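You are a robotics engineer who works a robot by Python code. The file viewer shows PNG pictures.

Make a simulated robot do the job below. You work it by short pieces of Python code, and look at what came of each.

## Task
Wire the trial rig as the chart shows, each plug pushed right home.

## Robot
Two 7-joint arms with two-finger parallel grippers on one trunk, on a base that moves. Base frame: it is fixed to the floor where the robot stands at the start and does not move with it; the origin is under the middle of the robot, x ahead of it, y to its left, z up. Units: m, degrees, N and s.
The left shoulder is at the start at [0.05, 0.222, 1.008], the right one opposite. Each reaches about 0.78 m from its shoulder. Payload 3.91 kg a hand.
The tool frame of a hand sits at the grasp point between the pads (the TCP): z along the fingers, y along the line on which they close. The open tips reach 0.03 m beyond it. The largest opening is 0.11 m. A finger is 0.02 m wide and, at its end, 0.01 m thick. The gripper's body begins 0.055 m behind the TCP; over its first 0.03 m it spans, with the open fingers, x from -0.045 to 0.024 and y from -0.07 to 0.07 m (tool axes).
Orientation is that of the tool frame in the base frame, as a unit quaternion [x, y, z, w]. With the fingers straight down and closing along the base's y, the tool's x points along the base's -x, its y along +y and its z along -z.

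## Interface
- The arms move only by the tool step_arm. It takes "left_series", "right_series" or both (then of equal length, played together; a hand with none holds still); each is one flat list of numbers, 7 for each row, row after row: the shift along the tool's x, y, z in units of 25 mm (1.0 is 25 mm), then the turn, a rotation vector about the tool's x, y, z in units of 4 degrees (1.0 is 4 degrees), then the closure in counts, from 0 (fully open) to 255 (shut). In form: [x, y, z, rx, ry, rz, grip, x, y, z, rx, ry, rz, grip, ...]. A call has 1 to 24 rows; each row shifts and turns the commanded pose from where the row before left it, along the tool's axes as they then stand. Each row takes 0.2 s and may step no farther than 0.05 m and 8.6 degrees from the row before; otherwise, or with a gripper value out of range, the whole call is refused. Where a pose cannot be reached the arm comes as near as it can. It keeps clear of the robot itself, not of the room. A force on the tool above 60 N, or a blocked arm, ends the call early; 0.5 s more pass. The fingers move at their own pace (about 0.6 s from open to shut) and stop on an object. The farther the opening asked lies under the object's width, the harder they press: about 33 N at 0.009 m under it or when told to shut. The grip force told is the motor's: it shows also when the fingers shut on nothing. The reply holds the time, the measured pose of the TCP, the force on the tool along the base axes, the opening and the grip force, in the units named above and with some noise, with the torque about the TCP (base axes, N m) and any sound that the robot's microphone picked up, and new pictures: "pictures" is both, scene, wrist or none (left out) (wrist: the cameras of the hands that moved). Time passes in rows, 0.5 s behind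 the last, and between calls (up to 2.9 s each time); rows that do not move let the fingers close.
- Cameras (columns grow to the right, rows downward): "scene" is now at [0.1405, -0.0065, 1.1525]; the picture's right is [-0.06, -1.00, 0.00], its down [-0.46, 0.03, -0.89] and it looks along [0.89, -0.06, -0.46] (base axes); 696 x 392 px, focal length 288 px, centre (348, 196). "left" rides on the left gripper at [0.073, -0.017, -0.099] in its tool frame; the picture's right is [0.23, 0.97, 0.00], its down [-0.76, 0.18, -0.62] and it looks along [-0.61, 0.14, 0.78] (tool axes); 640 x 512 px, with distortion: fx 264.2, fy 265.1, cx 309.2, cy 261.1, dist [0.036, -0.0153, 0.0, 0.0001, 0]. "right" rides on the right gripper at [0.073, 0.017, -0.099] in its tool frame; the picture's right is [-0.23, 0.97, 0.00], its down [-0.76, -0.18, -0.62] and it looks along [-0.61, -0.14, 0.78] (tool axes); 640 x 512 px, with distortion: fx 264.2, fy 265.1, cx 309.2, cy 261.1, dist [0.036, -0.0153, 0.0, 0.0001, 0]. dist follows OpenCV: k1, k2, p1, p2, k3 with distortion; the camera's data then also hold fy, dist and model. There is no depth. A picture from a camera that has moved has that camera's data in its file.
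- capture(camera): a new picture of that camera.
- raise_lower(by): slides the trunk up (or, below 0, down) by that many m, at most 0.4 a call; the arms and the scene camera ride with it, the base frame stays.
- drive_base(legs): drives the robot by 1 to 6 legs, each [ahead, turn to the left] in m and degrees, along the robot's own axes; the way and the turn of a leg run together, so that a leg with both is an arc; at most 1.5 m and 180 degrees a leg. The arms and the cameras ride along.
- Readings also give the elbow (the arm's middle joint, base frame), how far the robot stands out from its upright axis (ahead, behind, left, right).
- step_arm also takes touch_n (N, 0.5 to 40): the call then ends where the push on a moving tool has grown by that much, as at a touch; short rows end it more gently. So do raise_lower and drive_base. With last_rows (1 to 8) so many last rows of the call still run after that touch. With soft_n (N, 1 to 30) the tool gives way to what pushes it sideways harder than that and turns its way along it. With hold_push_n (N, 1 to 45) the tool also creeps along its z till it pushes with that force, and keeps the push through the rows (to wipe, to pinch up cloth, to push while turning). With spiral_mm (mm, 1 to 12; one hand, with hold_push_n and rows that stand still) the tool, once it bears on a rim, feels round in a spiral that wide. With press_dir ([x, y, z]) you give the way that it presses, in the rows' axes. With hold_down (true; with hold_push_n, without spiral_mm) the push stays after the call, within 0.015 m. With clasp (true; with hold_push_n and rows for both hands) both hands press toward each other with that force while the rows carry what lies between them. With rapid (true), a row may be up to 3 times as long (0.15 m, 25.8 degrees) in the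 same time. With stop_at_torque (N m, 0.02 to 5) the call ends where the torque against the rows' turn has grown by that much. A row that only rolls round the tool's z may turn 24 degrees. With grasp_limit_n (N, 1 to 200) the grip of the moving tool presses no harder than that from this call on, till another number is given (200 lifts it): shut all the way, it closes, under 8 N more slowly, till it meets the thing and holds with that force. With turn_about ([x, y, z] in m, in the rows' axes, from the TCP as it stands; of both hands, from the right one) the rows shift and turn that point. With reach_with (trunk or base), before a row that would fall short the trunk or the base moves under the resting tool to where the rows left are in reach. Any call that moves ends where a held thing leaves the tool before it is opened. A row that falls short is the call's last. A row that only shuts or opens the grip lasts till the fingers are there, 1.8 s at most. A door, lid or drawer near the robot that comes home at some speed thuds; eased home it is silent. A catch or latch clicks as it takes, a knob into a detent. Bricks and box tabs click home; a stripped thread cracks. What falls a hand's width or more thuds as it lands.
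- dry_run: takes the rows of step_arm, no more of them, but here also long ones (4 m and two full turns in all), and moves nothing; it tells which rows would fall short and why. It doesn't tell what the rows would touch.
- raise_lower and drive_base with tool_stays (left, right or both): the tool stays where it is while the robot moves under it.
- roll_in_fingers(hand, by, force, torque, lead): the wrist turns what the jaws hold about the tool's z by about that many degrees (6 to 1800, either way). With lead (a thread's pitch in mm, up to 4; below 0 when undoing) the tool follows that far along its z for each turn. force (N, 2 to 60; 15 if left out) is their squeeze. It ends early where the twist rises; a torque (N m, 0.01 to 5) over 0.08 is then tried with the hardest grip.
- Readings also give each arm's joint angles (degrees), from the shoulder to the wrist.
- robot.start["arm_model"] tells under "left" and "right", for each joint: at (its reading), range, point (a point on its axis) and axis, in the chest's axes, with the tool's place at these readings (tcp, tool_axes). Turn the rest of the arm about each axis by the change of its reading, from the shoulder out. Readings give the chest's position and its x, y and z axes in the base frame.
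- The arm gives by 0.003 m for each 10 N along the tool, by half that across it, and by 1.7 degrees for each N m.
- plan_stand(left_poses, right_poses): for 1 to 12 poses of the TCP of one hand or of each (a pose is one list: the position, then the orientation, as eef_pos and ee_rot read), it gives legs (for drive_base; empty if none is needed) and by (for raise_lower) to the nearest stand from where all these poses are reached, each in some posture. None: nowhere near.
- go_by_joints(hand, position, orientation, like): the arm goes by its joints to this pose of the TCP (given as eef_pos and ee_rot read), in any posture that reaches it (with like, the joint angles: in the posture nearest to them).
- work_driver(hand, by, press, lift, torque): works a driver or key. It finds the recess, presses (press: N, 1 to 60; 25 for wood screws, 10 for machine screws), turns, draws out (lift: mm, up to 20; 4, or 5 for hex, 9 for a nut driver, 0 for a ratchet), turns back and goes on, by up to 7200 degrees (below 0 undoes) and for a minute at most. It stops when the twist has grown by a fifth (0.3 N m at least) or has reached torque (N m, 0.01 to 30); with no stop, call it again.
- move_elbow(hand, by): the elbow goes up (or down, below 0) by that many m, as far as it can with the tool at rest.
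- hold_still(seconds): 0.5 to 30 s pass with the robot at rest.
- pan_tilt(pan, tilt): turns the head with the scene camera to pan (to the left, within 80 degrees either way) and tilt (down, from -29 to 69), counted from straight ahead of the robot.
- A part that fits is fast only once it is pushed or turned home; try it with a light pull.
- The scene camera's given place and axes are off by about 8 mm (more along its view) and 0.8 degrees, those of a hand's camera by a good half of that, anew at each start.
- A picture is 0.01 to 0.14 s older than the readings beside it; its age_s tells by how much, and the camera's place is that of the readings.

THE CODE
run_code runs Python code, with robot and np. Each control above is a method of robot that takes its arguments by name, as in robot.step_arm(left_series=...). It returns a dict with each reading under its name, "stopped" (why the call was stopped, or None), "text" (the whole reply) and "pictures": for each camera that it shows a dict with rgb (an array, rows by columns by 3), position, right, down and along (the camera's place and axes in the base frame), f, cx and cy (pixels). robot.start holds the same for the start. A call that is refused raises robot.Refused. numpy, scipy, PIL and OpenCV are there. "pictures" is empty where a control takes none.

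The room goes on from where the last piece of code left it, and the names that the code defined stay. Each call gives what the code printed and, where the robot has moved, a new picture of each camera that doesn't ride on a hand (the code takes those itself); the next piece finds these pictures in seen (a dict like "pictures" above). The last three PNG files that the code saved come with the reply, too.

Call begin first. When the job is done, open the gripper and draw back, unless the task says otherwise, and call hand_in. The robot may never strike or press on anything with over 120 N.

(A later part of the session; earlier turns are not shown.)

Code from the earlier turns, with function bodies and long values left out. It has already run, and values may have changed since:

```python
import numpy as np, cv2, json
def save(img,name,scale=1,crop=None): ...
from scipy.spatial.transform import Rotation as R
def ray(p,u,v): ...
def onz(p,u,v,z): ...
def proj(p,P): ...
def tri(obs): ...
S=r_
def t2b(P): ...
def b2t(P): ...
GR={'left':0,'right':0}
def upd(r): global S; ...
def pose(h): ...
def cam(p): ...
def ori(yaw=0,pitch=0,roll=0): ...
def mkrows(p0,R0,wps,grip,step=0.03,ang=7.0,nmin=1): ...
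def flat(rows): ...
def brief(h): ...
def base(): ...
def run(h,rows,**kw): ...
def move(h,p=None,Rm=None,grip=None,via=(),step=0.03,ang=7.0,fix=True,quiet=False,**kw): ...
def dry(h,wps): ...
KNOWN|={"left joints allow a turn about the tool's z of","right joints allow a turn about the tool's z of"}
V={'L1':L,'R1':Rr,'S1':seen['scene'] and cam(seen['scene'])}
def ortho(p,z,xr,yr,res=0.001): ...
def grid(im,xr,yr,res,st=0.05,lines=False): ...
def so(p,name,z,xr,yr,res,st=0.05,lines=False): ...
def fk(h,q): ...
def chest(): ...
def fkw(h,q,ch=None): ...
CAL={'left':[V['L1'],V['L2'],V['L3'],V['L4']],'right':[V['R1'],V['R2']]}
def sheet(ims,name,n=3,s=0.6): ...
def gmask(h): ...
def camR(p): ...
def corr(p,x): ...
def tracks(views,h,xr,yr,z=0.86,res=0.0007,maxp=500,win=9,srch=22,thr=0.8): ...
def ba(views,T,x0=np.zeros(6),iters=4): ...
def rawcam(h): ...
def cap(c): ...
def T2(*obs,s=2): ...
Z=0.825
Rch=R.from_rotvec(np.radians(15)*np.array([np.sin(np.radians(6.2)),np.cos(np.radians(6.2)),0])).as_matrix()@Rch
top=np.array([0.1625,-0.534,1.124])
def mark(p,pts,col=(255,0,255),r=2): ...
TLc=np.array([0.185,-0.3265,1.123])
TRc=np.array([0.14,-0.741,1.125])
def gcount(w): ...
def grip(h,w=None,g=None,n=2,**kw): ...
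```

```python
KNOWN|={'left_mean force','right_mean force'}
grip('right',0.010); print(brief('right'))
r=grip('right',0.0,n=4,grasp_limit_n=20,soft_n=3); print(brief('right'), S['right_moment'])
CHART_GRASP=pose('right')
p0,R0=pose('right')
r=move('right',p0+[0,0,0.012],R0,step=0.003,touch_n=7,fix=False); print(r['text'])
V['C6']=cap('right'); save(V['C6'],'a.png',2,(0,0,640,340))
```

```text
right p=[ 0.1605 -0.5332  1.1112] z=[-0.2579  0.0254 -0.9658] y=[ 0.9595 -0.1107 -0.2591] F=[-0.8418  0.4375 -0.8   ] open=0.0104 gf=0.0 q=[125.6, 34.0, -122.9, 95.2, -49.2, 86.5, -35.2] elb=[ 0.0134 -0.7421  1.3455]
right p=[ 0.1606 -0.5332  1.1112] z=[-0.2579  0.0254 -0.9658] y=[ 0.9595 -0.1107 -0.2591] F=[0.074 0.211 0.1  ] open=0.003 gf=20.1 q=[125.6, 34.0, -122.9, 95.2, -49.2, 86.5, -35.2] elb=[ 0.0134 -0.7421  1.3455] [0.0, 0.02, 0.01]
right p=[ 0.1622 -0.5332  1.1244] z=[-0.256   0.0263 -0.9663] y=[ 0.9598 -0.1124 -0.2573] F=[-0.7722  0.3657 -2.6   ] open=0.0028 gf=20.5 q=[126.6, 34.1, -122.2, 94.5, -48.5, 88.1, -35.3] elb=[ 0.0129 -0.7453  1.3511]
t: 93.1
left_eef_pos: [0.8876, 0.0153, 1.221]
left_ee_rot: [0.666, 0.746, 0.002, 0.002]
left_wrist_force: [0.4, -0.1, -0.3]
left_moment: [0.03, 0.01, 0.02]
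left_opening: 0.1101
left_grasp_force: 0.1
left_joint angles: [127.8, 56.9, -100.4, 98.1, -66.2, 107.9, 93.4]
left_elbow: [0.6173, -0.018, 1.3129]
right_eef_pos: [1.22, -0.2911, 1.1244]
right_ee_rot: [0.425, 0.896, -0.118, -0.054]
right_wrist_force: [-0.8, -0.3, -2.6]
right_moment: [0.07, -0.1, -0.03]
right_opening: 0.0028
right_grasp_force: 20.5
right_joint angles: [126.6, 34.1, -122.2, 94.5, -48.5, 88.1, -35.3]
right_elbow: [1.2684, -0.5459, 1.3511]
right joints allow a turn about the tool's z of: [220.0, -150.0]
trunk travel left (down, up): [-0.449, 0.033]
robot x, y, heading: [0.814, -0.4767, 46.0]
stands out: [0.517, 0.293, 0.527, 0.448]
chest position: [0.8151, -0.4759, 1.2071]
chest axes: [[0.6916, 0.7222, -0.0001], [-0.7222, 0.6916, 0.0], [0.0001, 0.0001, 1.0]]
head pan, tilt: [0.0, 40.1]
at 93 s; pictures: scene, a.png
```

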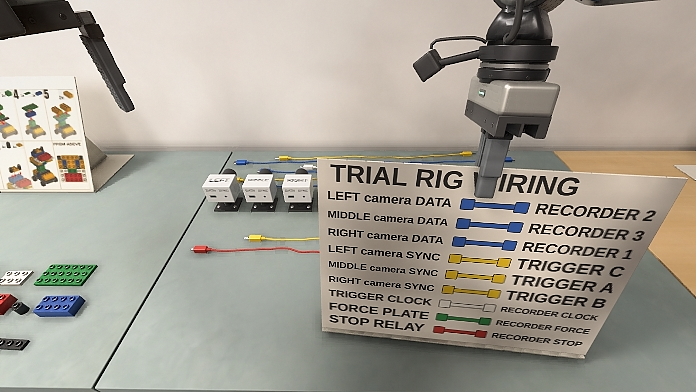

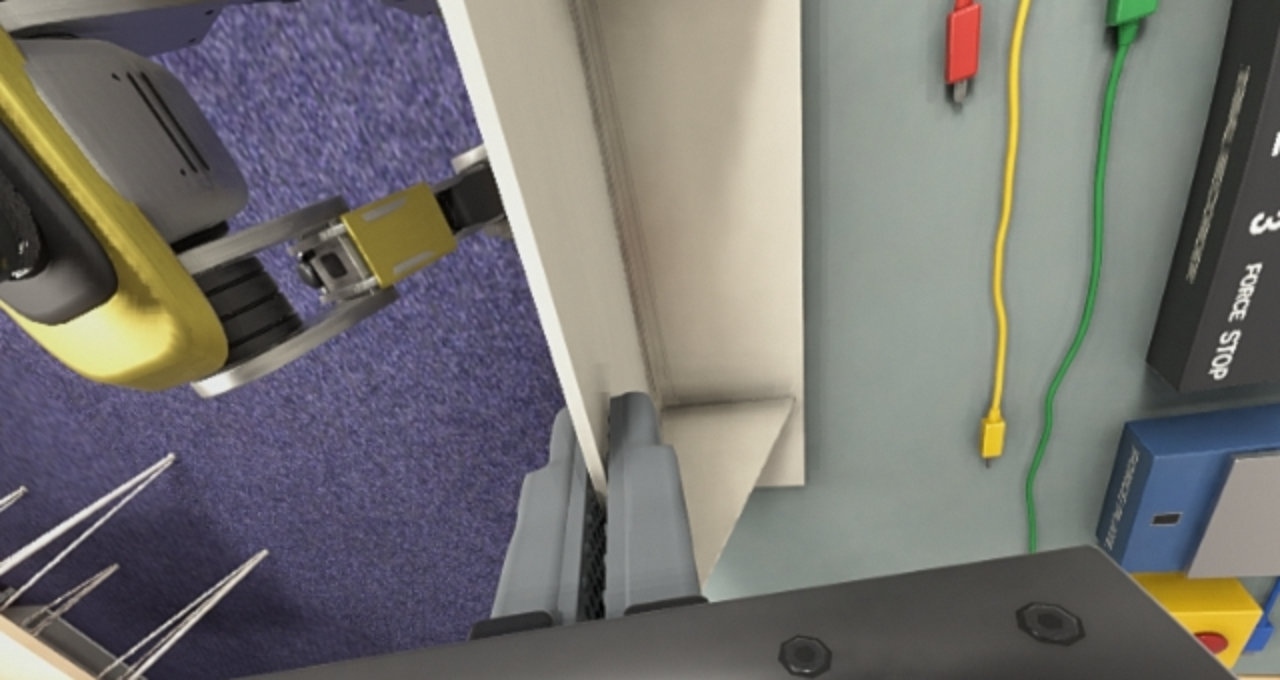

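```python
print(CHART_GRASP)
CHART_BASE=base()
grip('right',0.0,grasp_limit_n=200)
move('right',CHART_GRASP[0]+[0,0,0.08],CHART_GRASP[1],step=0.015)
upd(robot.drive_base(legs=[[-0.38,0]])); print(base(),S['stopped'])
a=upd(robot.pan_tilt(pan=45,tilt=30)); V['S2']=cam(a['pictures']['scene'])
so(V['S2'],'a.png',Z,(-0.1,0.75),(-0.1,1.3),0.0012,0.1)
```

```text
(array([ 0.1606, -0.5332,  1.1112]), array([[ 0.1135,  0.9595, -0.2579],
       [ 0.9935, -0.1107,  0.0254],
       [-0.0041, -0.2591, -0.9658]]))
right p=[ 0.1635 -0.533   1.1916] z=[-0.2621  0.026  -0.9647] y=[ 0.9583 -0.1106 -0.2634] F=[ 0.0044  0.2828 -3.3   ] open=0.0029 gf=32.5 q=[131.6, 32.2, -119.1, 88.1, -43.7, 97.3, -36.4] elb=[ 0.0034 -0.7386  1.3711]
(array([-0.6383, -0.3726]), np.float64(0.5), 1.2072) None
at 100 s; pictures: scene, a.png
```

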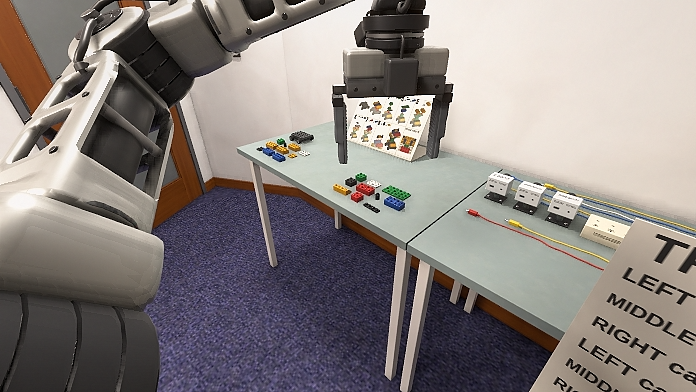

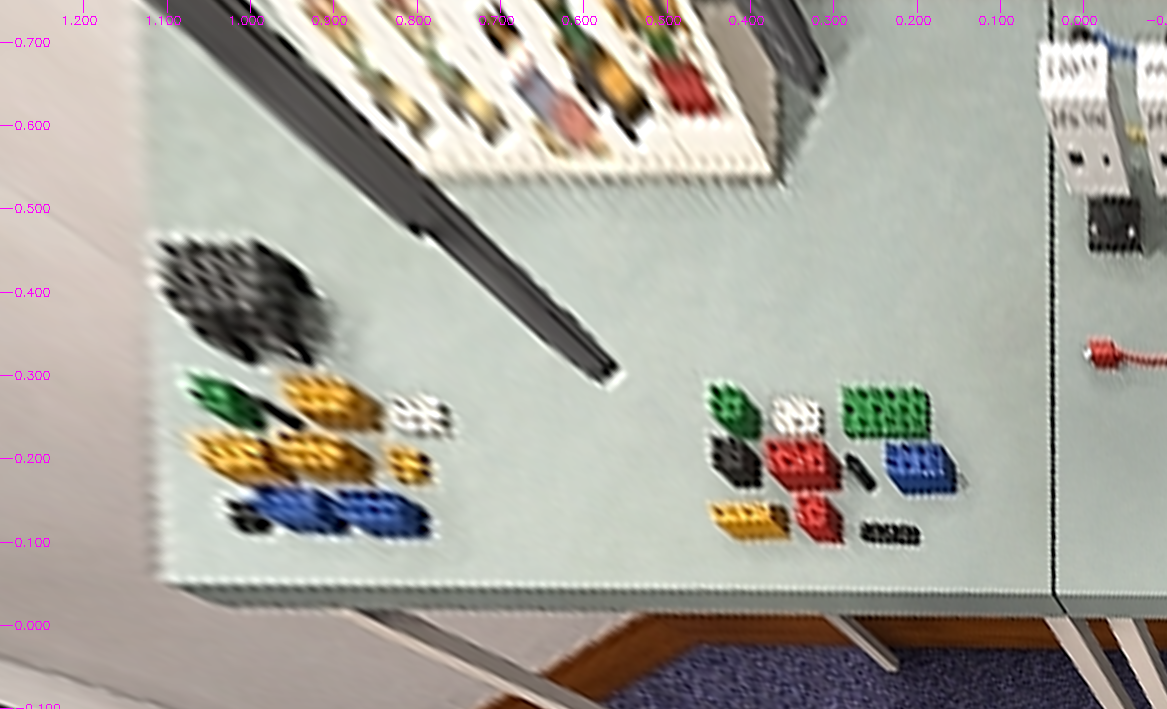

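```python
for uv in [(160,216),(206,193),(216,186),(296,198),(273,266)]: print(onz(V['S2'],*uv,0))
def goto(x,y,hd,back=False):
    (bx,by),bh,_=base(); d=np.hypot(x-bx,y-by); a=np.degrees(np.arctan2(y-by,x-bx))
    if back: a+=180; d=-d
    w=lambda t:(t+180)%360-180
    upd(robot.drive_base(legs=[[0,float(w(a-bh))],[float(d),0]]))
    if S['stopped']: print(S['stopped']); return
    upd(robot.drive_base(legs=[[0,float(w(hd-base()[1]))]])); print(base(),S['stopped'])
upd(robot.pan_tilt(pan=0,tilt=35))
goto(-0.62,0.25,45)
print(brief('right'))
```

```text
[-0.2406  2.228   0.    ]
[0.1897 2.3544 0.    ]
[0.3175 2.4283 0.    ]
[0.7451 1.6722 0.    ]
[0.1126 1.0504 0.    ]
(array([-0.6214,  0.2481]), np.float64(44.699999999999996), 1.2071) None
right p=[-0.2135  0.4308  1.1902] z=[-0.2037 -0.1645 -0.9651] y=[ 0.7599  0.5949 -0.2618] F=[-0.5656  0.0089 -2.5   ] open=0.0029 gf=32.9 q=[131.5, 32.2, -119.0, 88.1, -43.8, 97.3, -36.3] elb=[-0.1862  0.176   1.3723]
at 112 s; pictures: scene
```

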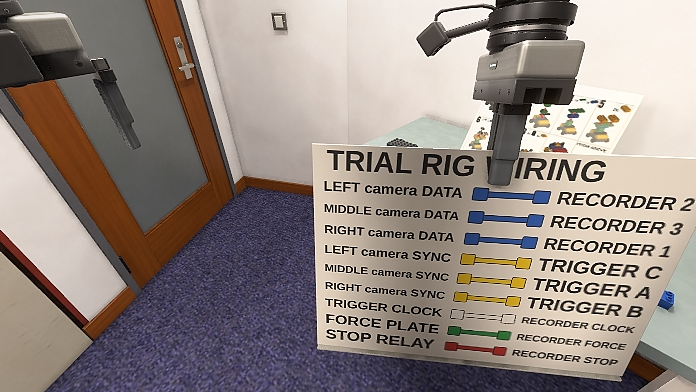

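```python
ps=cam(seen['scene']); print([onz(ps,*uv,0) for uv in [(95,338),(135,300),(232,198),(40,385)]])
upd(robot.drive_base(legs=[[0.40,0]])); print(base(),S['stopped'],S['stands out'])
Rpark=R.from_euler('z',96.2-1.0,degrees=True).as_matrix()@CHART_GRASP[1]
print(dry('right',[([0.28,0.60,1.19],Rpark),([0.28,0.60,1.11],Rpark)]))
```

```text
[array([-0.856 ,  1.7234,  0.    ]), array([-0.6632,  1.8249,  0.    ]), array([0.152 , 2.3444, 0.    ]), array([-1.0587,  1.6416,  0.    ])]
(array([-0.3387,  0.5386]), np.float64(44.9), 1.2065) None [0.521, 0.293, 0.527, 0.44]
every row is in reach
at 114 s; pictures: scene
```

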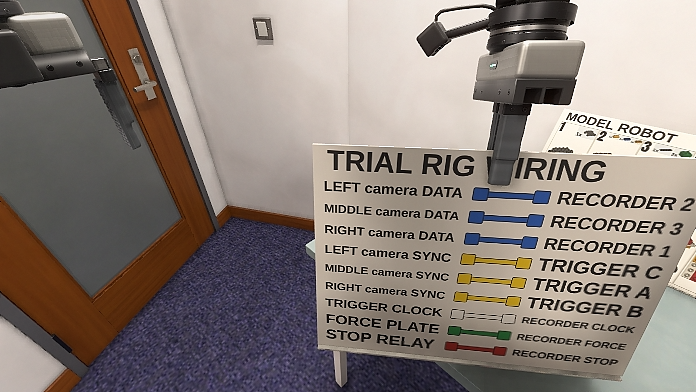

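```python
move('right',[0.25,0.61,1.19],Rpark,step=0.02,ang=5)
V['C7']=cap('right'); a=upd(robot.pan_tilt(pan=-35,tilt=42)); 
save(V['C7'],'a.png',2,(0,0,640,340))
foot=np.array([[0.1051,-0.3188,Z],[0.2234,-0.3334,Z],[0.178,-0.75,Z],[0.06,-0.737,Z]])
footL=(foot-CHART_GRASP[0])@CHART_GRASP[1]
p_,R_=pose('right'); f=footL@R_.T+p_; print(f); f[:,2]=Z
save(mark(cam(a['pictures']['scene']),f),'b.png',2)
```

```text
right p=[0.2513 0.6116 1.1906] z=[-0.0018 -0.2542 -0.9671] y=[ 0.0144  0.967  -0.2542] F=[-0.2132 -0.0674 -2.    ] open=0.0029 gf=32.8 q=[127.2, 45.3, -119.5, 72.8, -71.5, 109.7, -113.4] elb=[0.1223 0.4051 1.3358]
[[0.0449 0.5335 0.9034]
 [0.0478 0.6527 0.9033]
 [0.4668 0.6483 0.9041]
 [0.4655 0.5296 0.9042]]
at 119 s; pictures: scene, a.png, b.png
```

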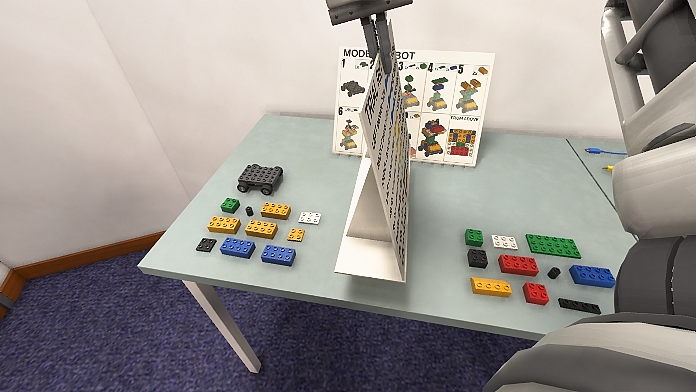

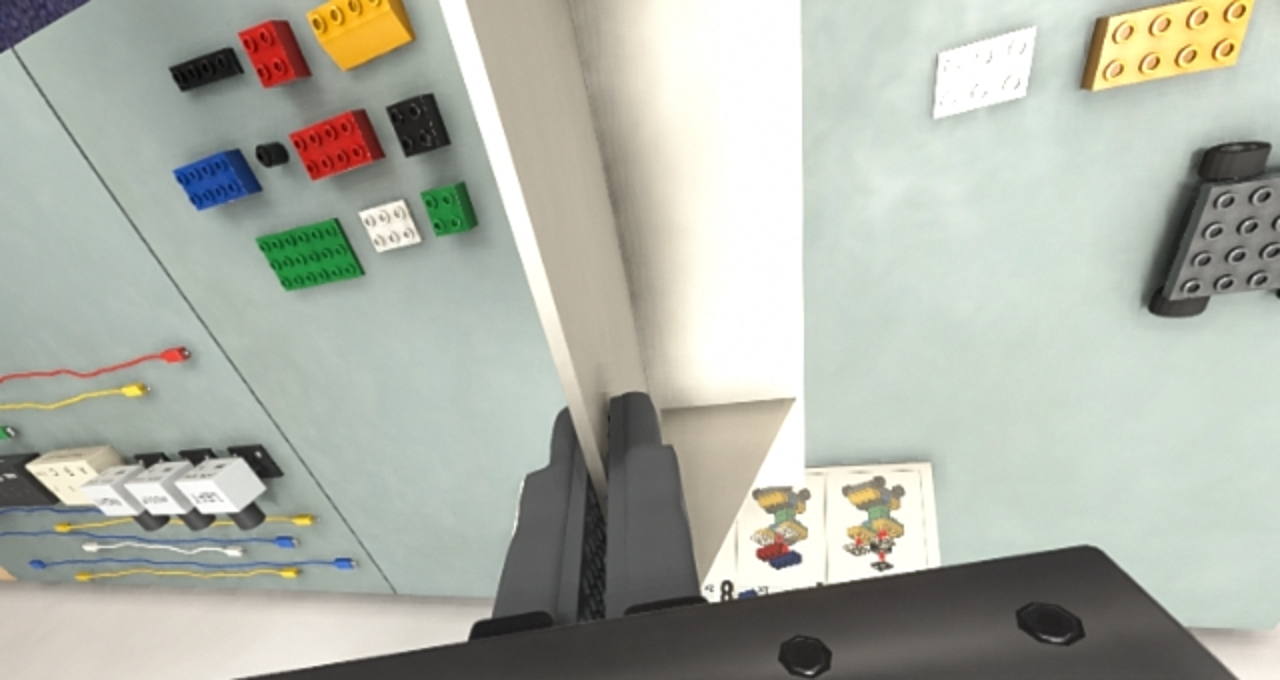

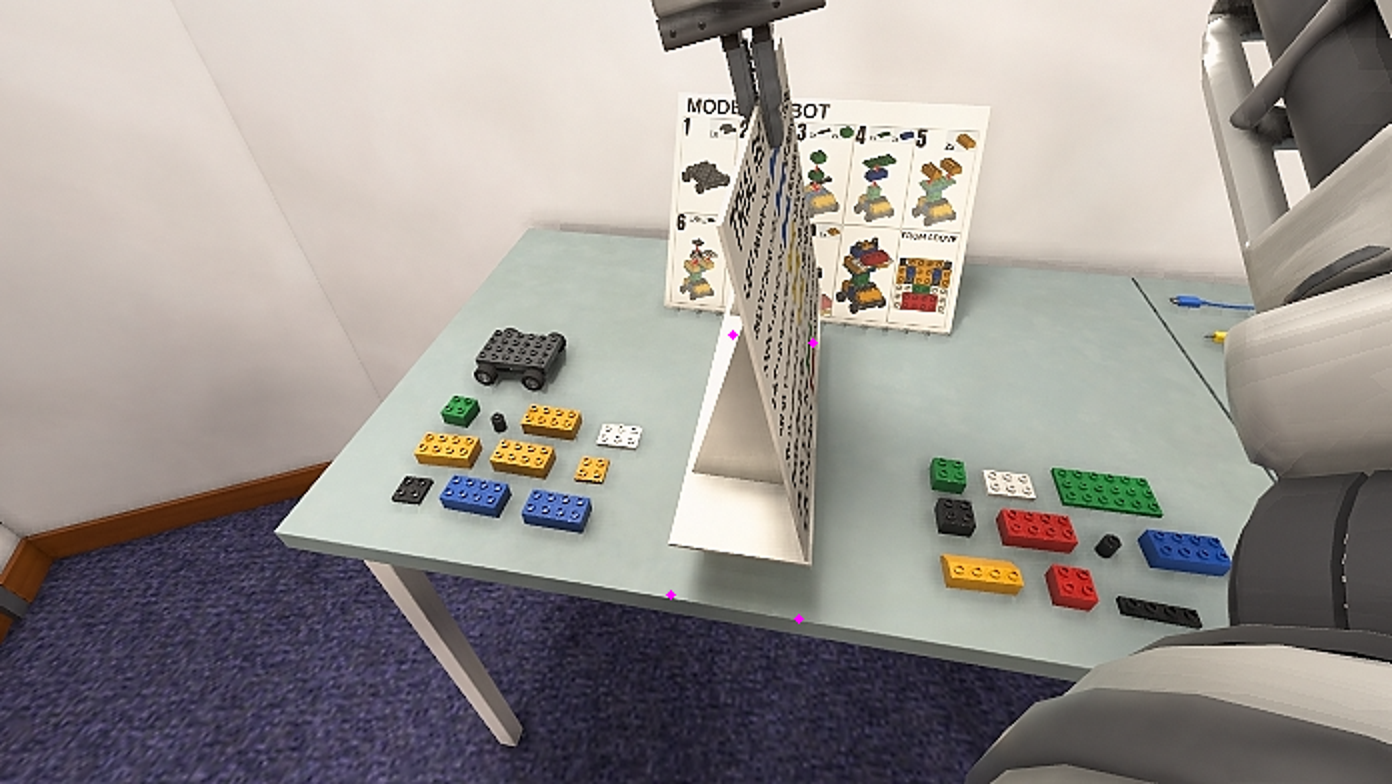

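```python
move('right',[0.268,0.585,1.125],Rpark,step=0.015)
r=move('right',[0.268,0.585,1.105],Rpark,step=0.002,touch_n=3,fix=False)
upd(robot.hold_still(seconds=0.6)); print(S['right_mean force'])
CHART_PARK=pose('right'); PARK_BASE=base()
```

```text
right p=[0.2668 0.5879 1.1261] z=[ 0.0015 -0.2626 -0.9649] y=[ 0.0275  0.9645 -0.2625] F=[-0.1414  0.0022 -2.7   ] open=0.0029 gf=33.2 q=[122.1, 51.4, -121.3, 78.4, -76.3, 103.0, -112.9] elb=[0.1327 0.3806 1.3026]
  !! stopped in row 9 (right hand): the force on the tool changed by as much as was asked; the commanded pose now lies on the row's line, as far along as the tool got ["stopped in row 9 (right hand): the force on the tool changed by as much as was asked; the commanded pose now lies on the row's line, as far along as the tool got"]
right p=[0.2677 0.5868 1.1122] z=[-0.001  -0.2595 -0.9657] y=[ 0.0246  0.9654 -0.2594] F=[ 0.0089  0.5656 -1.8   ] open=0.0029 gf=32.9 q=[121.5, 51.7, -122.7, 79.1, -76.2, 100.9, -112.8] elb=[0.1335 0.3787 1.3017]
[-0.15, -0.2, -2.31]
at 123 s; pictures: scene
```

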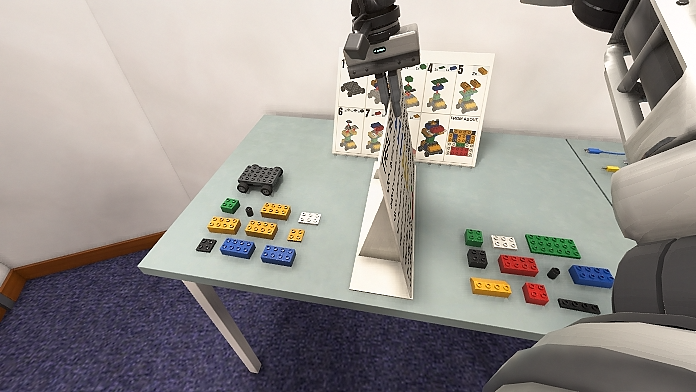

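```python
def rel(h,d,n=1,**kw):
    Rm=pose(h)[1]; v=Rm.T@np.array(d,float)/0.025/n
    return run(h,[list(v)+[0,0,0,GR[h]]]*n,**kw)
def run(h,rows,**kw):
    for i in range(0,len(rows),24):
        r=upd(robot.step_arm(**{h+'_series':flat(rows[i:i+24])},**kw))
        extra=[x for x in r['text'].split('\n') if x.split(':')[0] not in KNOWN and x!=r['stopped']]
        if r['stopped'] or extra: print('  !!',(r['stopped'] or '')[:170],extra)
        if r['stopped']: break
    return r
rel('right',[0,0,-0.0012]); upd(robot.hold_still(seconds=0.6)); print(S['right_mean force'])
CHART_PARK=pose('right')
grip('right',0.012); grip('right',0.04)
move('right',CHART_PARK[0]-0.08*CHART_PARK[1][:,2],CHART_PARK[1],step=0.02,fix=False)
grip('right',0.11)
print(CHART_PARK,PARK_BASE)
```

```text
[1.11, 0.09, 2.31]
right p=[0.2692 0.6095 1.1859] z=[-0.0011 -0.2593 -0.9658] y=[ 0.0253  0.9655 -0.2592] F=[ 0.559  -0.4331 -0.9   ] open=0.0396 gf=0.1 q=[124.8, 44.2, -118.7, 68.0, -73.5, 110.0, -116.4] elb=[0.124  0.4112 1.3297]
(array([0.2663, 0.587 , 1.1125]), array([[-0.9997,  0.0243, -0.0034],
       [ 0.0243,  0.964 , -0.2648],
       [-0.0031, -0.2648, -0.9643]])) (array([-0.34  ,  0.5381]), np.float64(45.00000000000001), 1.2092)
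at 129 s; pictures: scene
```

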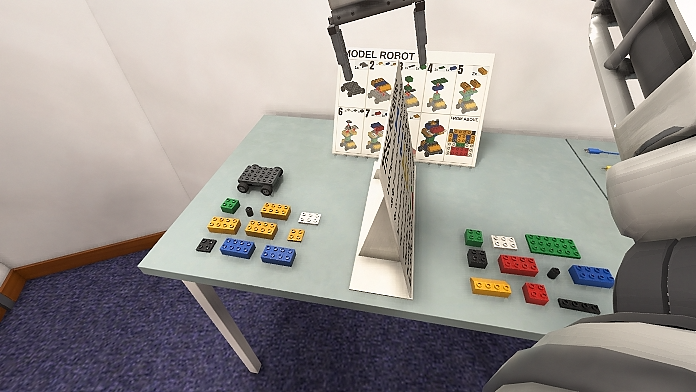

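```python
move('right',[0.25,0.60,1.25],R.from_euler('z',-20,degrees=True).as_matrix()@ori(0,0),fix=False)
upd(robot.drive_base(legs=[[-0.40,0]])); print(base(),S['stopped'])
upd(robot.pan_tilt(pan=0,tilt=45))
goto(-0.55,-0.48,-1.0)
print(brief('left'));print(brief('right'))
```

```text
right p=[0.2478 0.5983 1.2507] z=[-0.0032 -0.005  -1.    ] y=[ 0.3365  0.9417 -0.0058] F=[ 0.4131 -0.7137 -0.4   ] open=0.1101 gf=0.1 q=[134.7, 51.6, -115.1, 73.6, -67.5, 108.5, -95.8] elb=[0.1133 0.3612 1.3456]
(array([-0.6247,  0.2527]), np.float64(44.199999999999996), 1.2097) None
(array([-0.5159, -0.4931]), np.float64(-0.6000000000000014), 1.2097) None
left p=[-0.1099 -0.2118  1.2202] z=[ 0.0042 -0.0059 -1.    ] y=[ 0.7607 -0.649   0.007 ] F=[0.8506 0.1281 0.    ] open=0.1101 gf=0.1 q=[127.3, 57.3, -100.3, 98.8, -66.6, 107.4, 93.6] elb=[-0.3209 -0.036   1.3122]
right p=[-0.062  -0.8712  1.2507] z=[-0.0061 -0.0017 -1.    ] y=[ 0.9089  0.417  -0.0062] F=[ 0.2021 -0.6396 -0.4   ] open=0.1101 gf=0.0 q=[134.5, 51.6, -114.8, 73.4, -67.7, 108.6, -95.9] elb=[-0.3223 -0.9394  1.344 ]
at 147 s; pictures: scene
```

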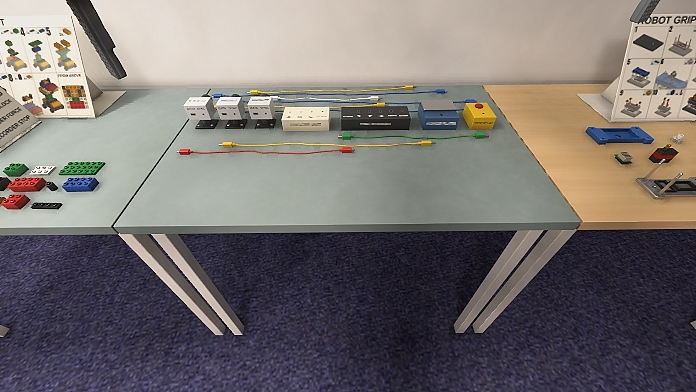

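```python
(bx,by),bh,_=base()
ps_=[([bx+0.33,by+0.30,1.12],ori(250,20)),([bx+0.30,by+0.28,1.05],ori(255,45))]
for p_,R_ in ps_: print(dry('left',[(p_,R_)]))
move('left',*ps_[0],fix=False); V['B1']=cap('left')
ps_=[([bx+0.25,by+0.25,0.98],ori(255,40))]
print(dry('left',ps_))
save(V['B1'],'a.png',2,(0,0,640,340))
```

```text
every row is in reach
every row is in reach
left p=[-0.1852 -0.1909  1.1215] z=[-0.1197 -0.3221 -0.9391] y=[ 0.9414 -0.3372 -0.0043] F=[ 0.7004 -0.4353  0.6   ] open=0.1101 gf=0.1 q=[118.7, 81.4, -103.1, 115.8, -60.0, 95.9, 109.1] elb=[-0.4009  0.0187  1.2359]
every row is in reach
at 149 s; pictures: scene, a.png
```

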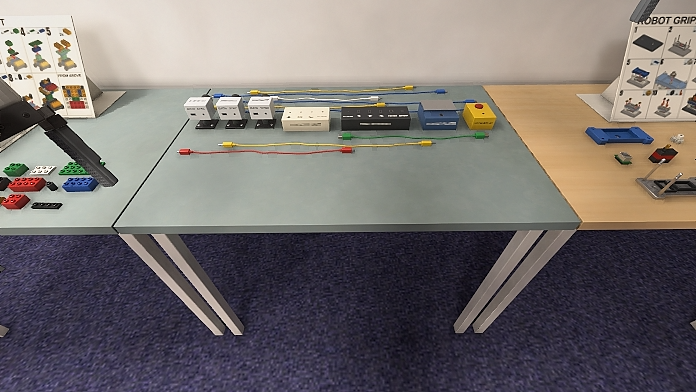

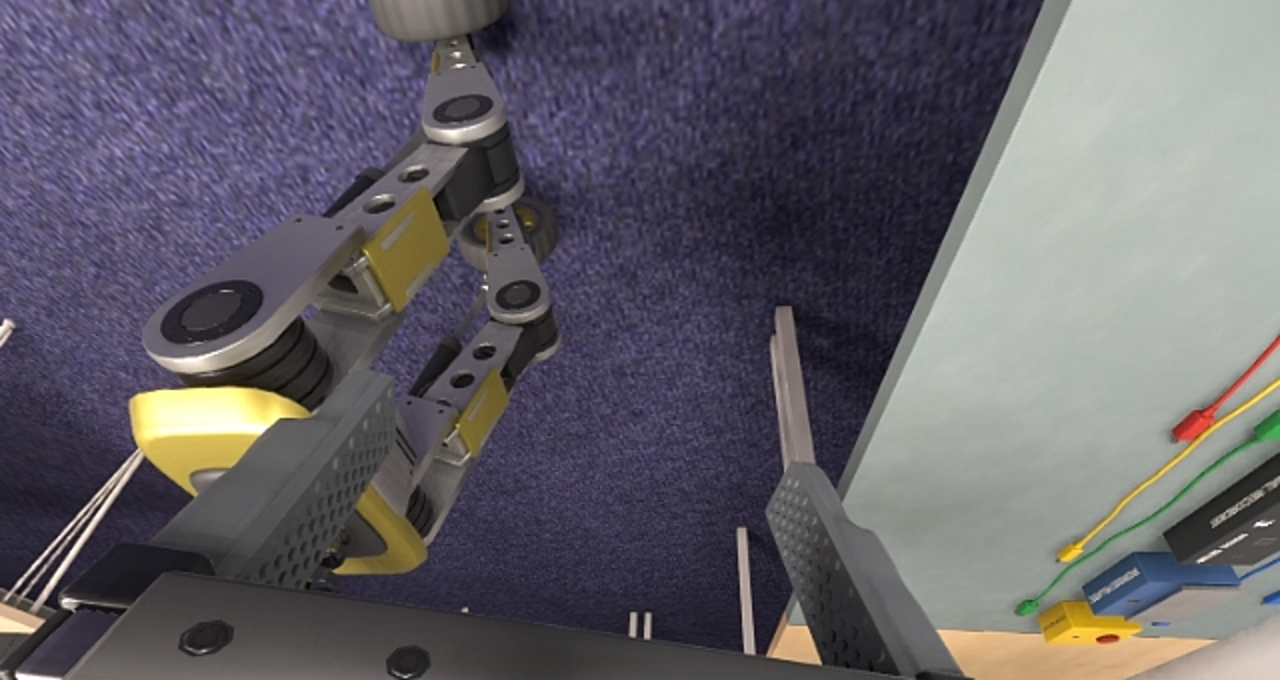

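```python
tg=([bx+0.22,by+0.28,1.0],ori(260,60)); print(dry('left',[tg]))
if dry('left',[tg]).startswith('every'):
    move('left',*tg,fix=False); V['B2']=cap('left'); save(V['B2'],'a.png',2,(0,0,640,340))
tg=([bx+0.36,by+0.24,0.9],ori(255,60)); print(dry('left',[tg]))
if dry('left',[tg]).startswith('every'):
    move('left',*tg,fix=False); V['B3']=cap('left'); save(V['B3'],'b.png',2,(0,0,640,340))
```

```text
every row is in reach
left p=[-0.2945 -0.215   0.9969] z=[-0.1509 -0.8512 -0.5027] y=[ 0.9838 -0.179   0.0077] F=[0.5678 0.1325 0.4   ] open=0.1101 gf=0.1 q=[104.4, 108.1, -126.0, 122.3, -43.7, 74.7, 79.4] elb=[-0.5344  0.0174  1.1788]
every row is in reach
left p=[-0.1587 -0.2522  0.9029] z=[-0.2287 -0.8358 -0.4991] y=[ 0.9652 -0.2615 -0.0044] F=[-0.5027 -0.4871 -0.3   ] open=0.1101 gf=0.2 q=[81.9, 64.9, -121.9, 88.8, -21.3, 63.2, 58.4] elb=[-0.3195 -0.0112  1.1788]
at 152 s; pictures: scene, a.png, b.png
```

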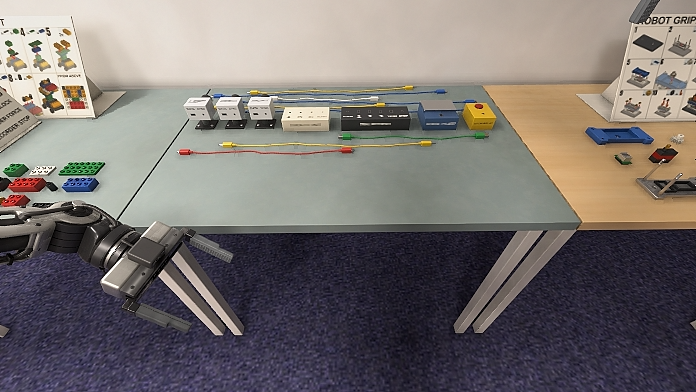

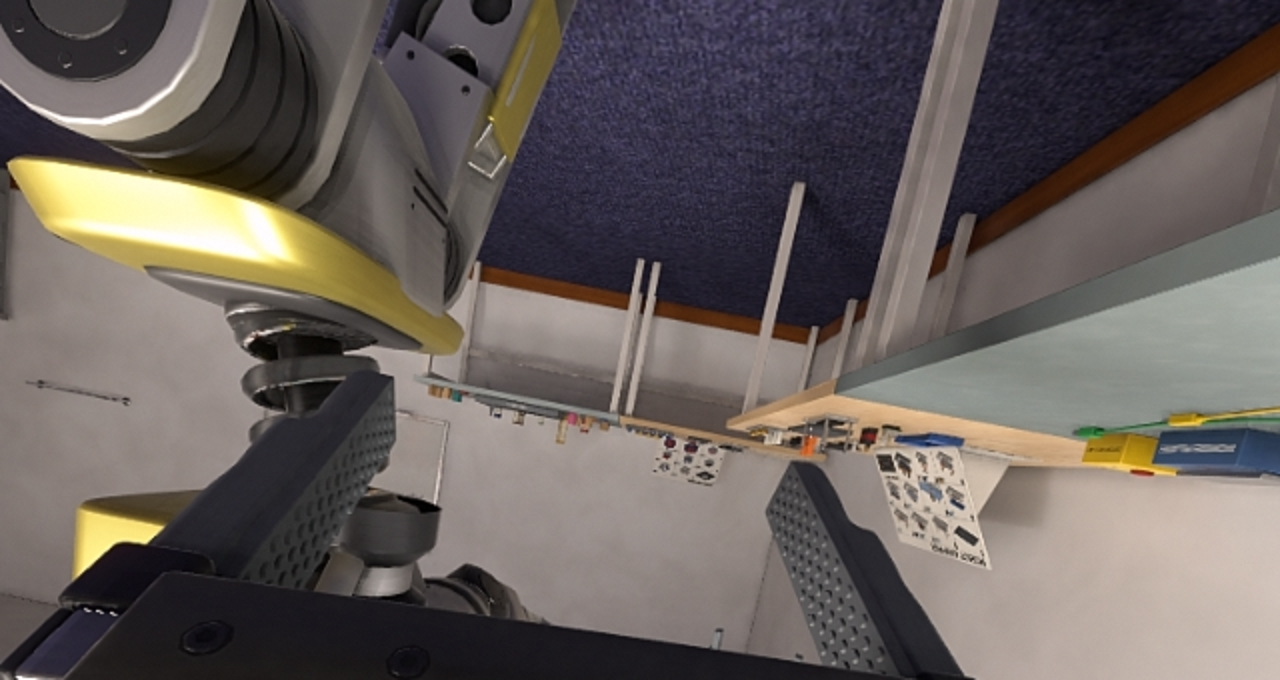

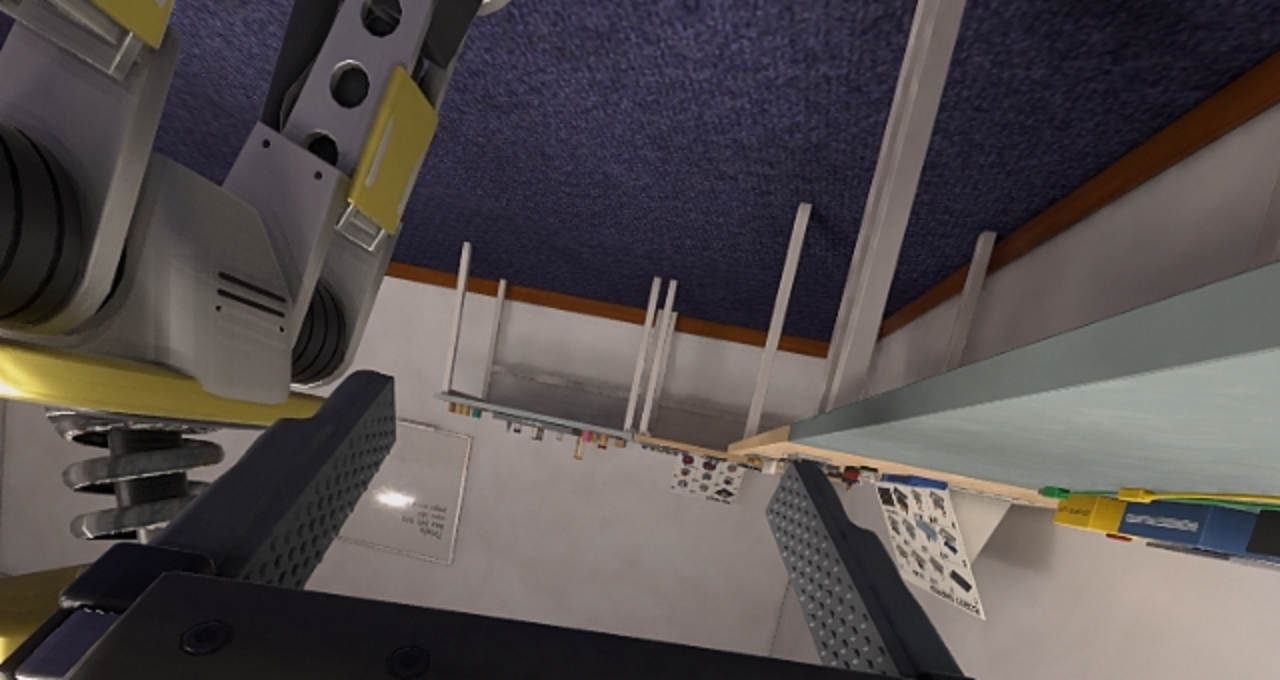

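```python
def onplane(p,u,v,ax,val):
    o,d=ray(p,u,v); return o+d*(val-o[ax])/d[ax]
c0=np.array([bx,by,0])
for k,uv in [('B2',(462,345)),('B2',(480,250)),('B2',(540,90)),('B3',(357,350)),('B3',(400,230)),('B1',(427,555)),('B1',(470,450))]:
    print(k,[onplane(V[k],uv[0]/2,uv[1]/2,1,by+dy)-c0 for dy in (-0.12,-0.19)])
print('slot',T2(('B2',445,225),('B3',285,312))[:3]-c0,'hip L',T2(('B1',212,312),('B2',75,5))[:3]-c0)
move('left',[bx+0.36,by+0.26,1.08],ori(255,0),fix=False)
move('right',[bx+0.40,by-0.28,1.12],ori(-40,0),fix=False)
```

```text
B2 [array([ 0.0369, -0.12  ,  0.9119]), array([ 0.0111, -0.19  ,  0.9023])]
B2 [array([ 0.0412, -0.12  ,  0.8235]), array([ 0.016 , -0.19  ,  0.8021])]
B2 [array([ 0.075 , -0.12  ,  0.6803]), array([ 0.0543, -0.19  ,  0.6399])]
B3 [array([ 0.0472, -0.12  ,  0.8466]), array([ 0.    , -0.19  ,  0.8406])]
B3 [array([ 0.074 , -0.12  ,  0.7339]), array([ 0.0306, -0.19  ,  0.7117])]
B1 [array([ 0.0392, -0.12  ,  0.905 ]), array([-0.0024, -0.19  ,  0.8668])]
B1 [array([ 0.0557, -0.12  ,  0.7427]), array([ 0.0163, -0.19  ,  0.6829])]
slot [ 0.0415 -0.034   0.8362] hip L [-0.0245  0.1793  0.8515]
left p=[-0.1543 -0.2319  1.0779] z=[ 0.0009  0.0044 -1.    ] y=[ 0.9679 -0.2515 -0.0002] F=[ 0.6308 -0.3635 -0.9   ] open=0.1101 gf=0.0 q=[126.2, 64.9, -119.3, 122.6, -75.7, 85.8, 129.4] elb=[-0.3423 -0.0076  1.2842]
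right p=[-0.1158 -0.7738  1.1191] z=[ 0.0044 -0.0041 -1.    ] y=[ 0.6435  0.7654 -0.0003] F=[0.6463 0.6263 0.4   ] open=0.1101 gf=0.1 q=[125.0, 59.5, -114.2, 109.6, -72.1, 90.6, -94.3] elb=[-0.3333 -0.9663  1.2979]
at 156 s; pictures: scene
```

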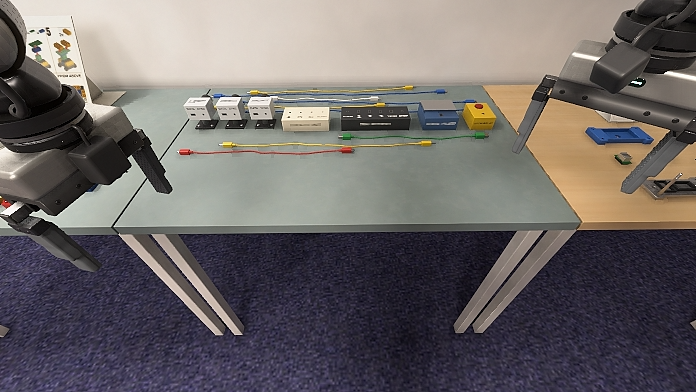

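```python
upd(robot.drive_base(legs=[[0.33,0]])); print(base(),S['stopped'])
d=-0.085-base()[0][0]
upd(robot.drive_base(legs=[[float(d),float(-1.0-base()[1])]])); print(base(),S['stopped'],[x for x in S['text'].split('\n') if x.split(':')[0] not in KNOWN])
upd(robot.pan_tilt(pan=0,tilt=50))
print(brief('left'));print(brief('right'))
V['L5']=cap('left');V['R5']=cap('right')
save(np.vstack([V['L5']['rgb'][:330],V['R5']['rgb'][:330]]),'a.png',2)
```

```text
(array([-0.1932, -0.4977]), np.float64(-0.6999999999999957), 1.2109) None
(array([-0.0995, -0.5   ]), np.float64(-0.5), 1.2102) stopped in leg 1: the robot was blocked (trunk on something outside, right, 0.82 m up); the commanded pose is now the measured one ['the trunk leant on something, up to 33 N', 'stops so far: 1', 'stopped in leg 1: the robot was blocked (trunk on something outside, right, 0.82 m up); the commanded pose is now the measured one']
left p=[ 0.2611 -0.2373  1.0769] z=[-0.0005  0.0019 -1.    ] y=[ 0.9672 -0.2541 -0.001 ] F=[ 0.1458  0.2806 -0.8   ] open=0.1101 gf=0.2 q=[125.8, 65.0, -119.5, 122.7, -76.0, 85.4, 129.3] elb=[ 0.0783 -0.0177  1.2865]
right p=[ 0.3025 -0.7783  1.1188] z=[ 0.0029 -0.0027 -1.    ] y=[ 0.6435  0.7654 -0.0002] F=[-0.0111 -0.707   0.3   ] open=0.1101 gf=0.0 q=[124.9, 59.5, -114.2, 109.4, -72.0, 90.6, -94.3] elb=[ 0.0865 -0.9709  1.3037]
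at 163 s; pictures: scene, a.png
```

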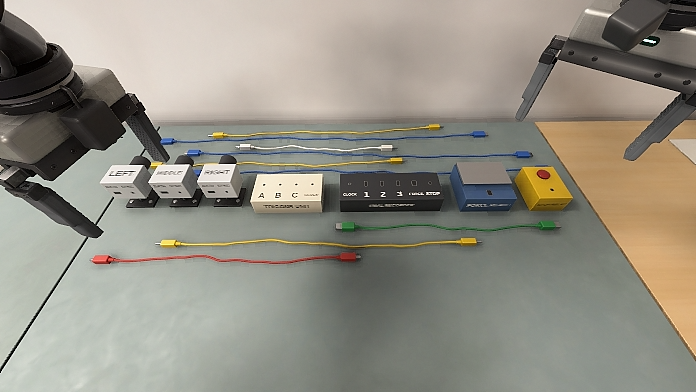

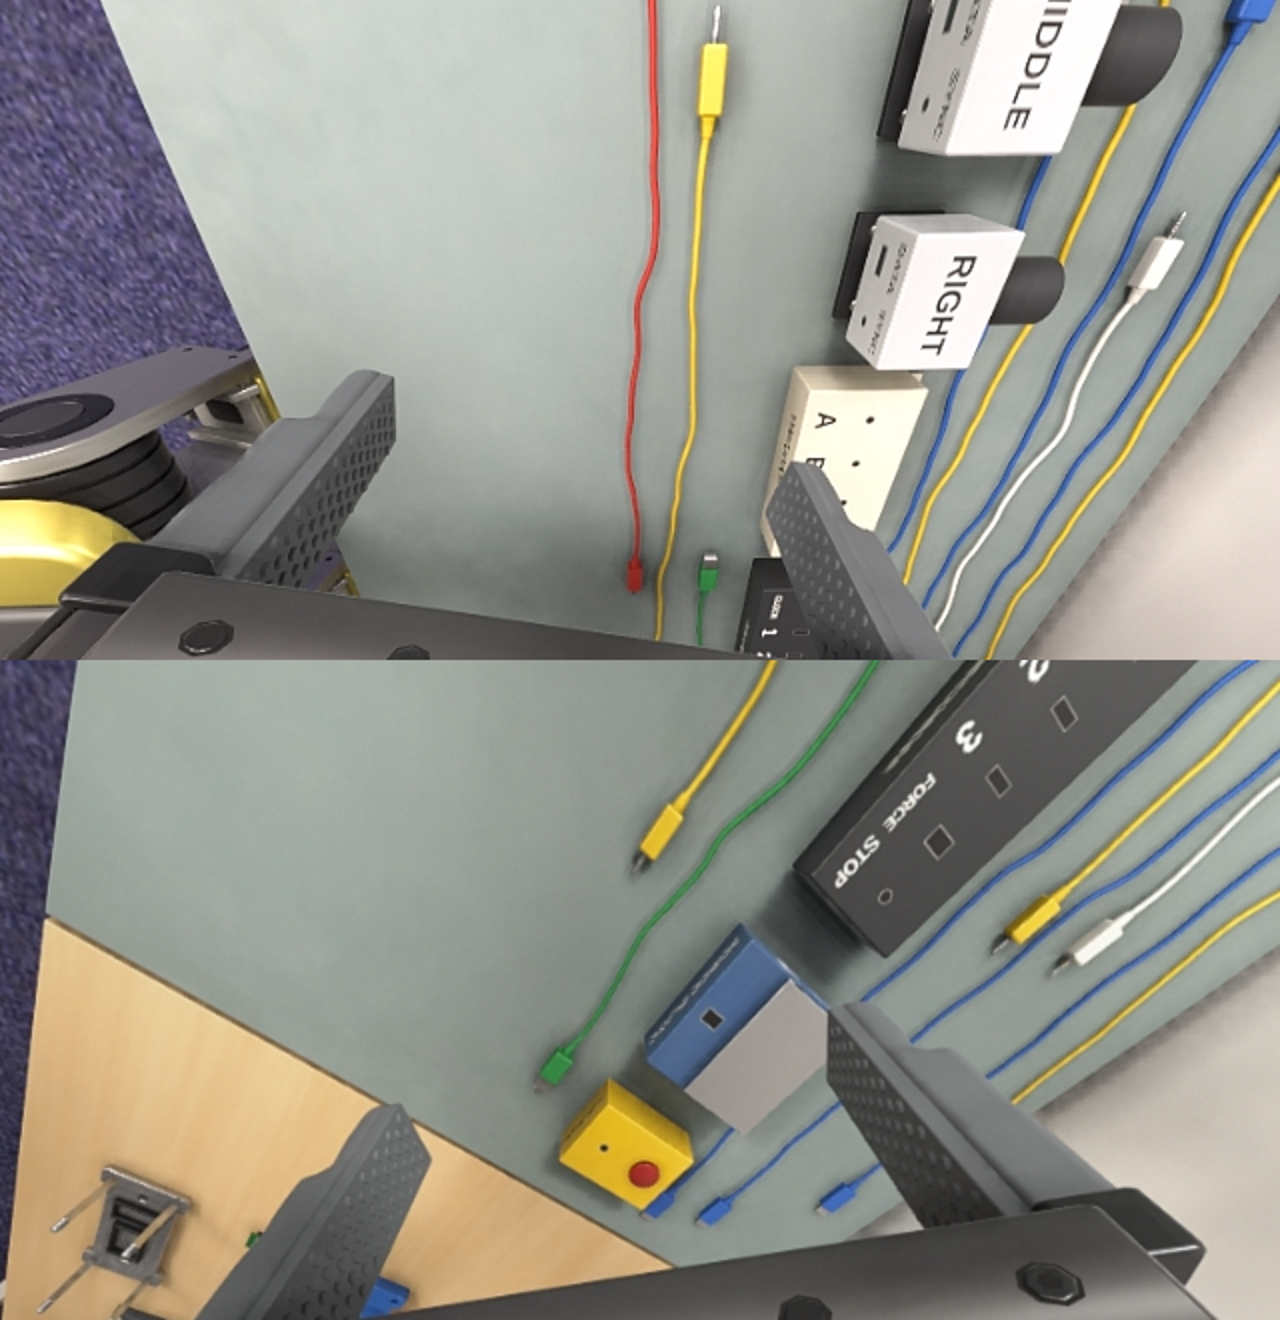

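```python
KNOWN|={'stops so far'}
def drive(legs,**kw):
    t0=S['t']; r=upd(robot.drive_base(legs=[[float(a),float(b)] for a,b in legs],**kw))
    extra=[x for x in r['text'].split('\n') if x.split(':')[0] not in KNOWN]
    print('base',base()[0],round(base()[1],1),base()[2],'dt',round(S['t']-t0,2),extra); return r
drive([[-0.22,0]])
for i in range(4): drive([[0.045,0]])
```

```text
base [-0.3142 -0.4964] -1.3 1.2105 dt 1.9 []
base [-0.2695 -0.4972] -1.3 1.2112 dt 1.2 []
base [-0.2272 -0.4959] -1.2 1.2107 dt 1.4 []
base [-0.1802 -0.4952] -1.3 1.211 dt 1.2 []
base [-0.1339 -0.4968] -1.1 1.2102 dt 1.2 []
at 169 s; pictures: scene
```

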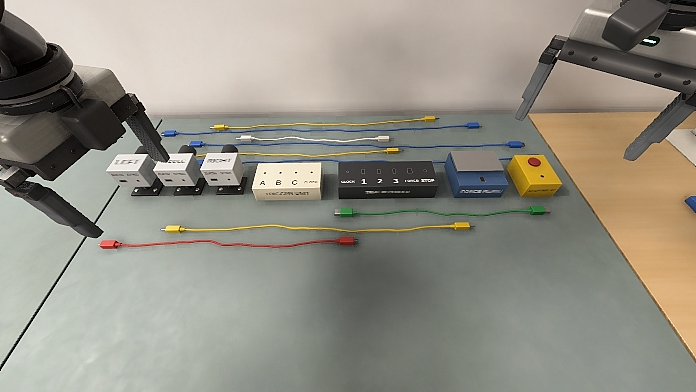

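```python
def lift(by,**kw):
    r=upd(robot.raise_lower(by=float(by),**kw)); extra=[x for x in r['text'].split('\n') if x.split(':')[0] not in KNOWN]
    print('chest z',base()[2],base()[0],extra); return r
for i in range(4):
    if lift(-0.025,tool_stays='both')['stopped']: break
print(brief('left'));print(brief('right'))
move('left',[0.25,-0.10,1.08],ori(230,0),fix=False)
CAL['right']=[]
poses=[([0.30,-0.70,1.03],ori(-10,10)),([0.33,-0.62,1.0],ori(0,5)),([0.36,-0.62,1.02],ori(-45,-5)),([0.38,-0.60,1.02],ori(-90,-5)),([0.42,-0.60,1.02],ori(-135,-25)),([0.45,-0.62,1.02],ori(-180,-45)),([0.45,-0.75,1.0],ori(-180,-50)),([0.45,-0.48,1.0],ori(-180,-50)),([0.42,-0.60,1.0],ori(-215,-30)),([0.40,-0.66,1.0],ori(-250,-5)),([0.40,-0.55,0.98],ori(-270,0)),([0.40,-0.80,0.98],ori(-270,5)),([0.40,-0.66,0.96],ori(-270,25))]
for p_,R_ in poses:
    t_=dry('right',[(p_,R_)])
    if not t_.startswith('every'): print('skip',p_,t_); continue
    move('right',p_,R_,fix=False); upd(robot.hold_still(seconds=0.5)); CAL['right'].append(rawcam('right'))
sheet([c['rgb'][:330] for c in CAL['right']],'a.png',3,0.7)
```

```text
chest z 1.1869 [-0.1336 -0.4968] []
chest z 1.1618 [-0.1336 -0.4968] []
chest z 1.1373 [-0.1336 -0.4968] []
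chest z 1.1127 [-0.1336 -0.4968] []
left p=[ 0.2281 -0.2403  1.0776] z=[ 0.0014  0.0024 -1.    ] y=[ 0.9653 -0.2611  0.0008] F=[ 0.2761 -0.4287 -0.1   ] open=0.1101 gf=0.0 q=[135.7, 61.7, -112.8, 115.2, -63.8, 97.8, 127.1] elb=[ 0.0389 -0.0266  1.2225]
right p=[ 0.2646 -0.7813  1.1183] z=[ 0.0015 -0.0014 -1.    ] y=[ 0.6481  0.7616 -0.0001] F=[-0.422   0.1481 -0.6   ] open=0.1101 gf=0.2 q=[133.3, 54.8, -109.0, 99.7, -63.4, 102.8, -96.8] elb=[ 0.0497 -0.9534  1.2367]
left p=[ 0.2514 -0.0979  1.079 ] z=[-0.0038 -0.0061 -1.    ] y=[ 0.7654 -0.6436  0.0011] F=[0.0067 0.4242 0.2   ] open=0.1101 gf=0.0 q=[132.7, 75.1, -110.6, 99.6, -75.6, 108.8, 75.9] elb=[-0.0024  0.0031  1.1701]
right p=[ 0.2974 -0.6989  1.0286] z=[ 0.1723 -0.0279 -0.9847] y=[0.1693 0.9856 0.0017] F=[-0.211  0.074 -0.2  ] open=0.1101 gf=0.1 q=[120.7, 46.9, -107.8, 110.0, -78.3, 84.4, -111.2] elb=[ 0.0977 -0.9324  1.2172]
right p=[ 0.3324 -0.622   0.9988] z=[ 0.0887 -0.0009 -0.9961] y=[ 0.0055  1.     -0.0004] F=[ 0.4398  0.9832 -0.7   ] open=0.1101 gf=0.0 q=[113.6, 30.4, -106.9, 95.6, -74.7, 81.5, -119.0] elb=[ 0.156  -0.8579  1.2119]
right p=[ 0.3609 -0.6182  1.0215] z=[-0.0687  0.0585 -0.9959] y=[ 0.7081  0.7061 -0.0074] F=[-0.9898  0.0155  0.5   ] open=0.1101 gf=0.1 q=[113.5, 24.6, -107.9, 78.0, -62.6, 87.3, -86.8] elb=[ 0.1676 -0.8311  1.2165]
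right p=[ 0.3822 -0.5994  1.0203] z=[-0.0017  0.0835 -0.9965] y=[ 1.      0.0046 -0.0013] F=[ 0.4153 -0.5723  0.5   ] open=0.1101 gf=0.0 q=[116.0, 20.4, -113.1, 74.3, -59.5, 81.2, -44.1] elb=[ 0.1699 -0.8128  1.2306]
right p=[ 0.4185 -0.601   1.0215] z=[ 0.2998  0.3016 -0.9051] y=[ 0.7047 -0.7095 -0.0031] F=[ 0.4938 -0.0785  0.6   ] open=0.1101 gf=0.0 q=[119.3, 28.2, -118.7, 84.2, -63.2, 54.9, 1.4] elb=[ 0.1489 -0.852   1.2344]
right p=[ 0.4496 -0.6211  1.0194] z=[ 0.7107 -0.0012 -0.7035] y=[-0.0066 -1.     -0.005 ] F=[ 0.2739 -0.5701  0.3   ] open=0.1101 gf=0.1 q=[122.7, 24.7, -126.2, 97.1, -110.5, 51.1, 83.1] elb=[ 0.1512 -0.836   1.2525]
right p=[ 0.4488 -0.7515  0.9991] z=[ 0.7661 -0.0021 -0.6428] y=[ 0.0014 -1.      0.005 ] F=[-0.1392  0.1436  0.2   ] open=0.1101 gf=0.1 q=[116.6, 49.4, -123.0, 103.7, -125.0, 47.0, 71.8] elb=[ 0.0955 -0.9404  1.1924]
right p=[ 0.4514 -0.4773  1.0004] z=[ 0.764  -0.0034 -0.6452] y=[ 0.0003 -1.      0.0056] F=[0.2873 0.2784 0.    ] open=0.1101 gf=0.0 q=[108.3, 5.0, -111.2, 83.6, -121.7, 65.4, 90.7] elb=[ 0.1981 -0.7341  1.1962]
right p=[ 0.4162 -0.5992  1.0017] z=[ 0.4113 -0.289  -0.8645] y=[-0.5777 -0.8163 -0.0019] F=[ 0.3457 -0.5005  0.2   ] open=0.1101 gf=0.0 q=[109.7, 15.2, -107.5, 82.6, -99.4, 85.8, 100.7] elb=[ 0.1889 -0.7874  1.2027]
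right p=[ 0.4024 -0.6628  0.9993] z=[ 0.0282 -0.079  -0.9965] y=[-0.94   -0.3412  0.0004] F=[-0.2377 -1.6228  0.3   ] open=0.1101 gf=0.1 q=[105.2, 25.2, -100.4, 72.0, -80.2, 92.7, 114.4] elb=[ 0.1792 -0.8379  1.1801]
right p=[ 0.4017 -0.5487  0.977 ] z=[-0.0022 -0.0052 -1.    ] y=[-1.      0.008   0.0022] F=[-0.0807 -0.6352  0.9   ] open=0.1101 gf=0.1 q=[102.1, 9.5, -100.4, 62.2, -75.7, 88.5, 140.7] elb=[ 0.2017 -0.7539  1.1696]
right p=[ 0.3973 -0.8007  0.979 ] z=[ 0.0009  0.0931 -0.9957] y=[-1.     -0.0045 -0.0013] F=[ 0.348  -0.3591 -0.4   ] open=0.1101 gf=0.0 q=[102.0, 44.9, -99.3, 71.6, -76.9, 89.7, 114.9] elb=[ 0.1277 -0.9215  1.1543]
right p=[ 0.4011 -0.6606  0.9586] z=[ 0.0037  0.4213 -0.9069] y=[-1.     -0.0019 -0.005 ] F=[-0.0763 -0.3524  0.7   ] open=0.1101 gf=0.0 q=[94.7, 37.8, -93.8, 74.8, -65.6, 75.8, 123.1] elb=[ 0.1552 -0.8915  1.1315]
at 204 s; pictures: scene, a.png
```

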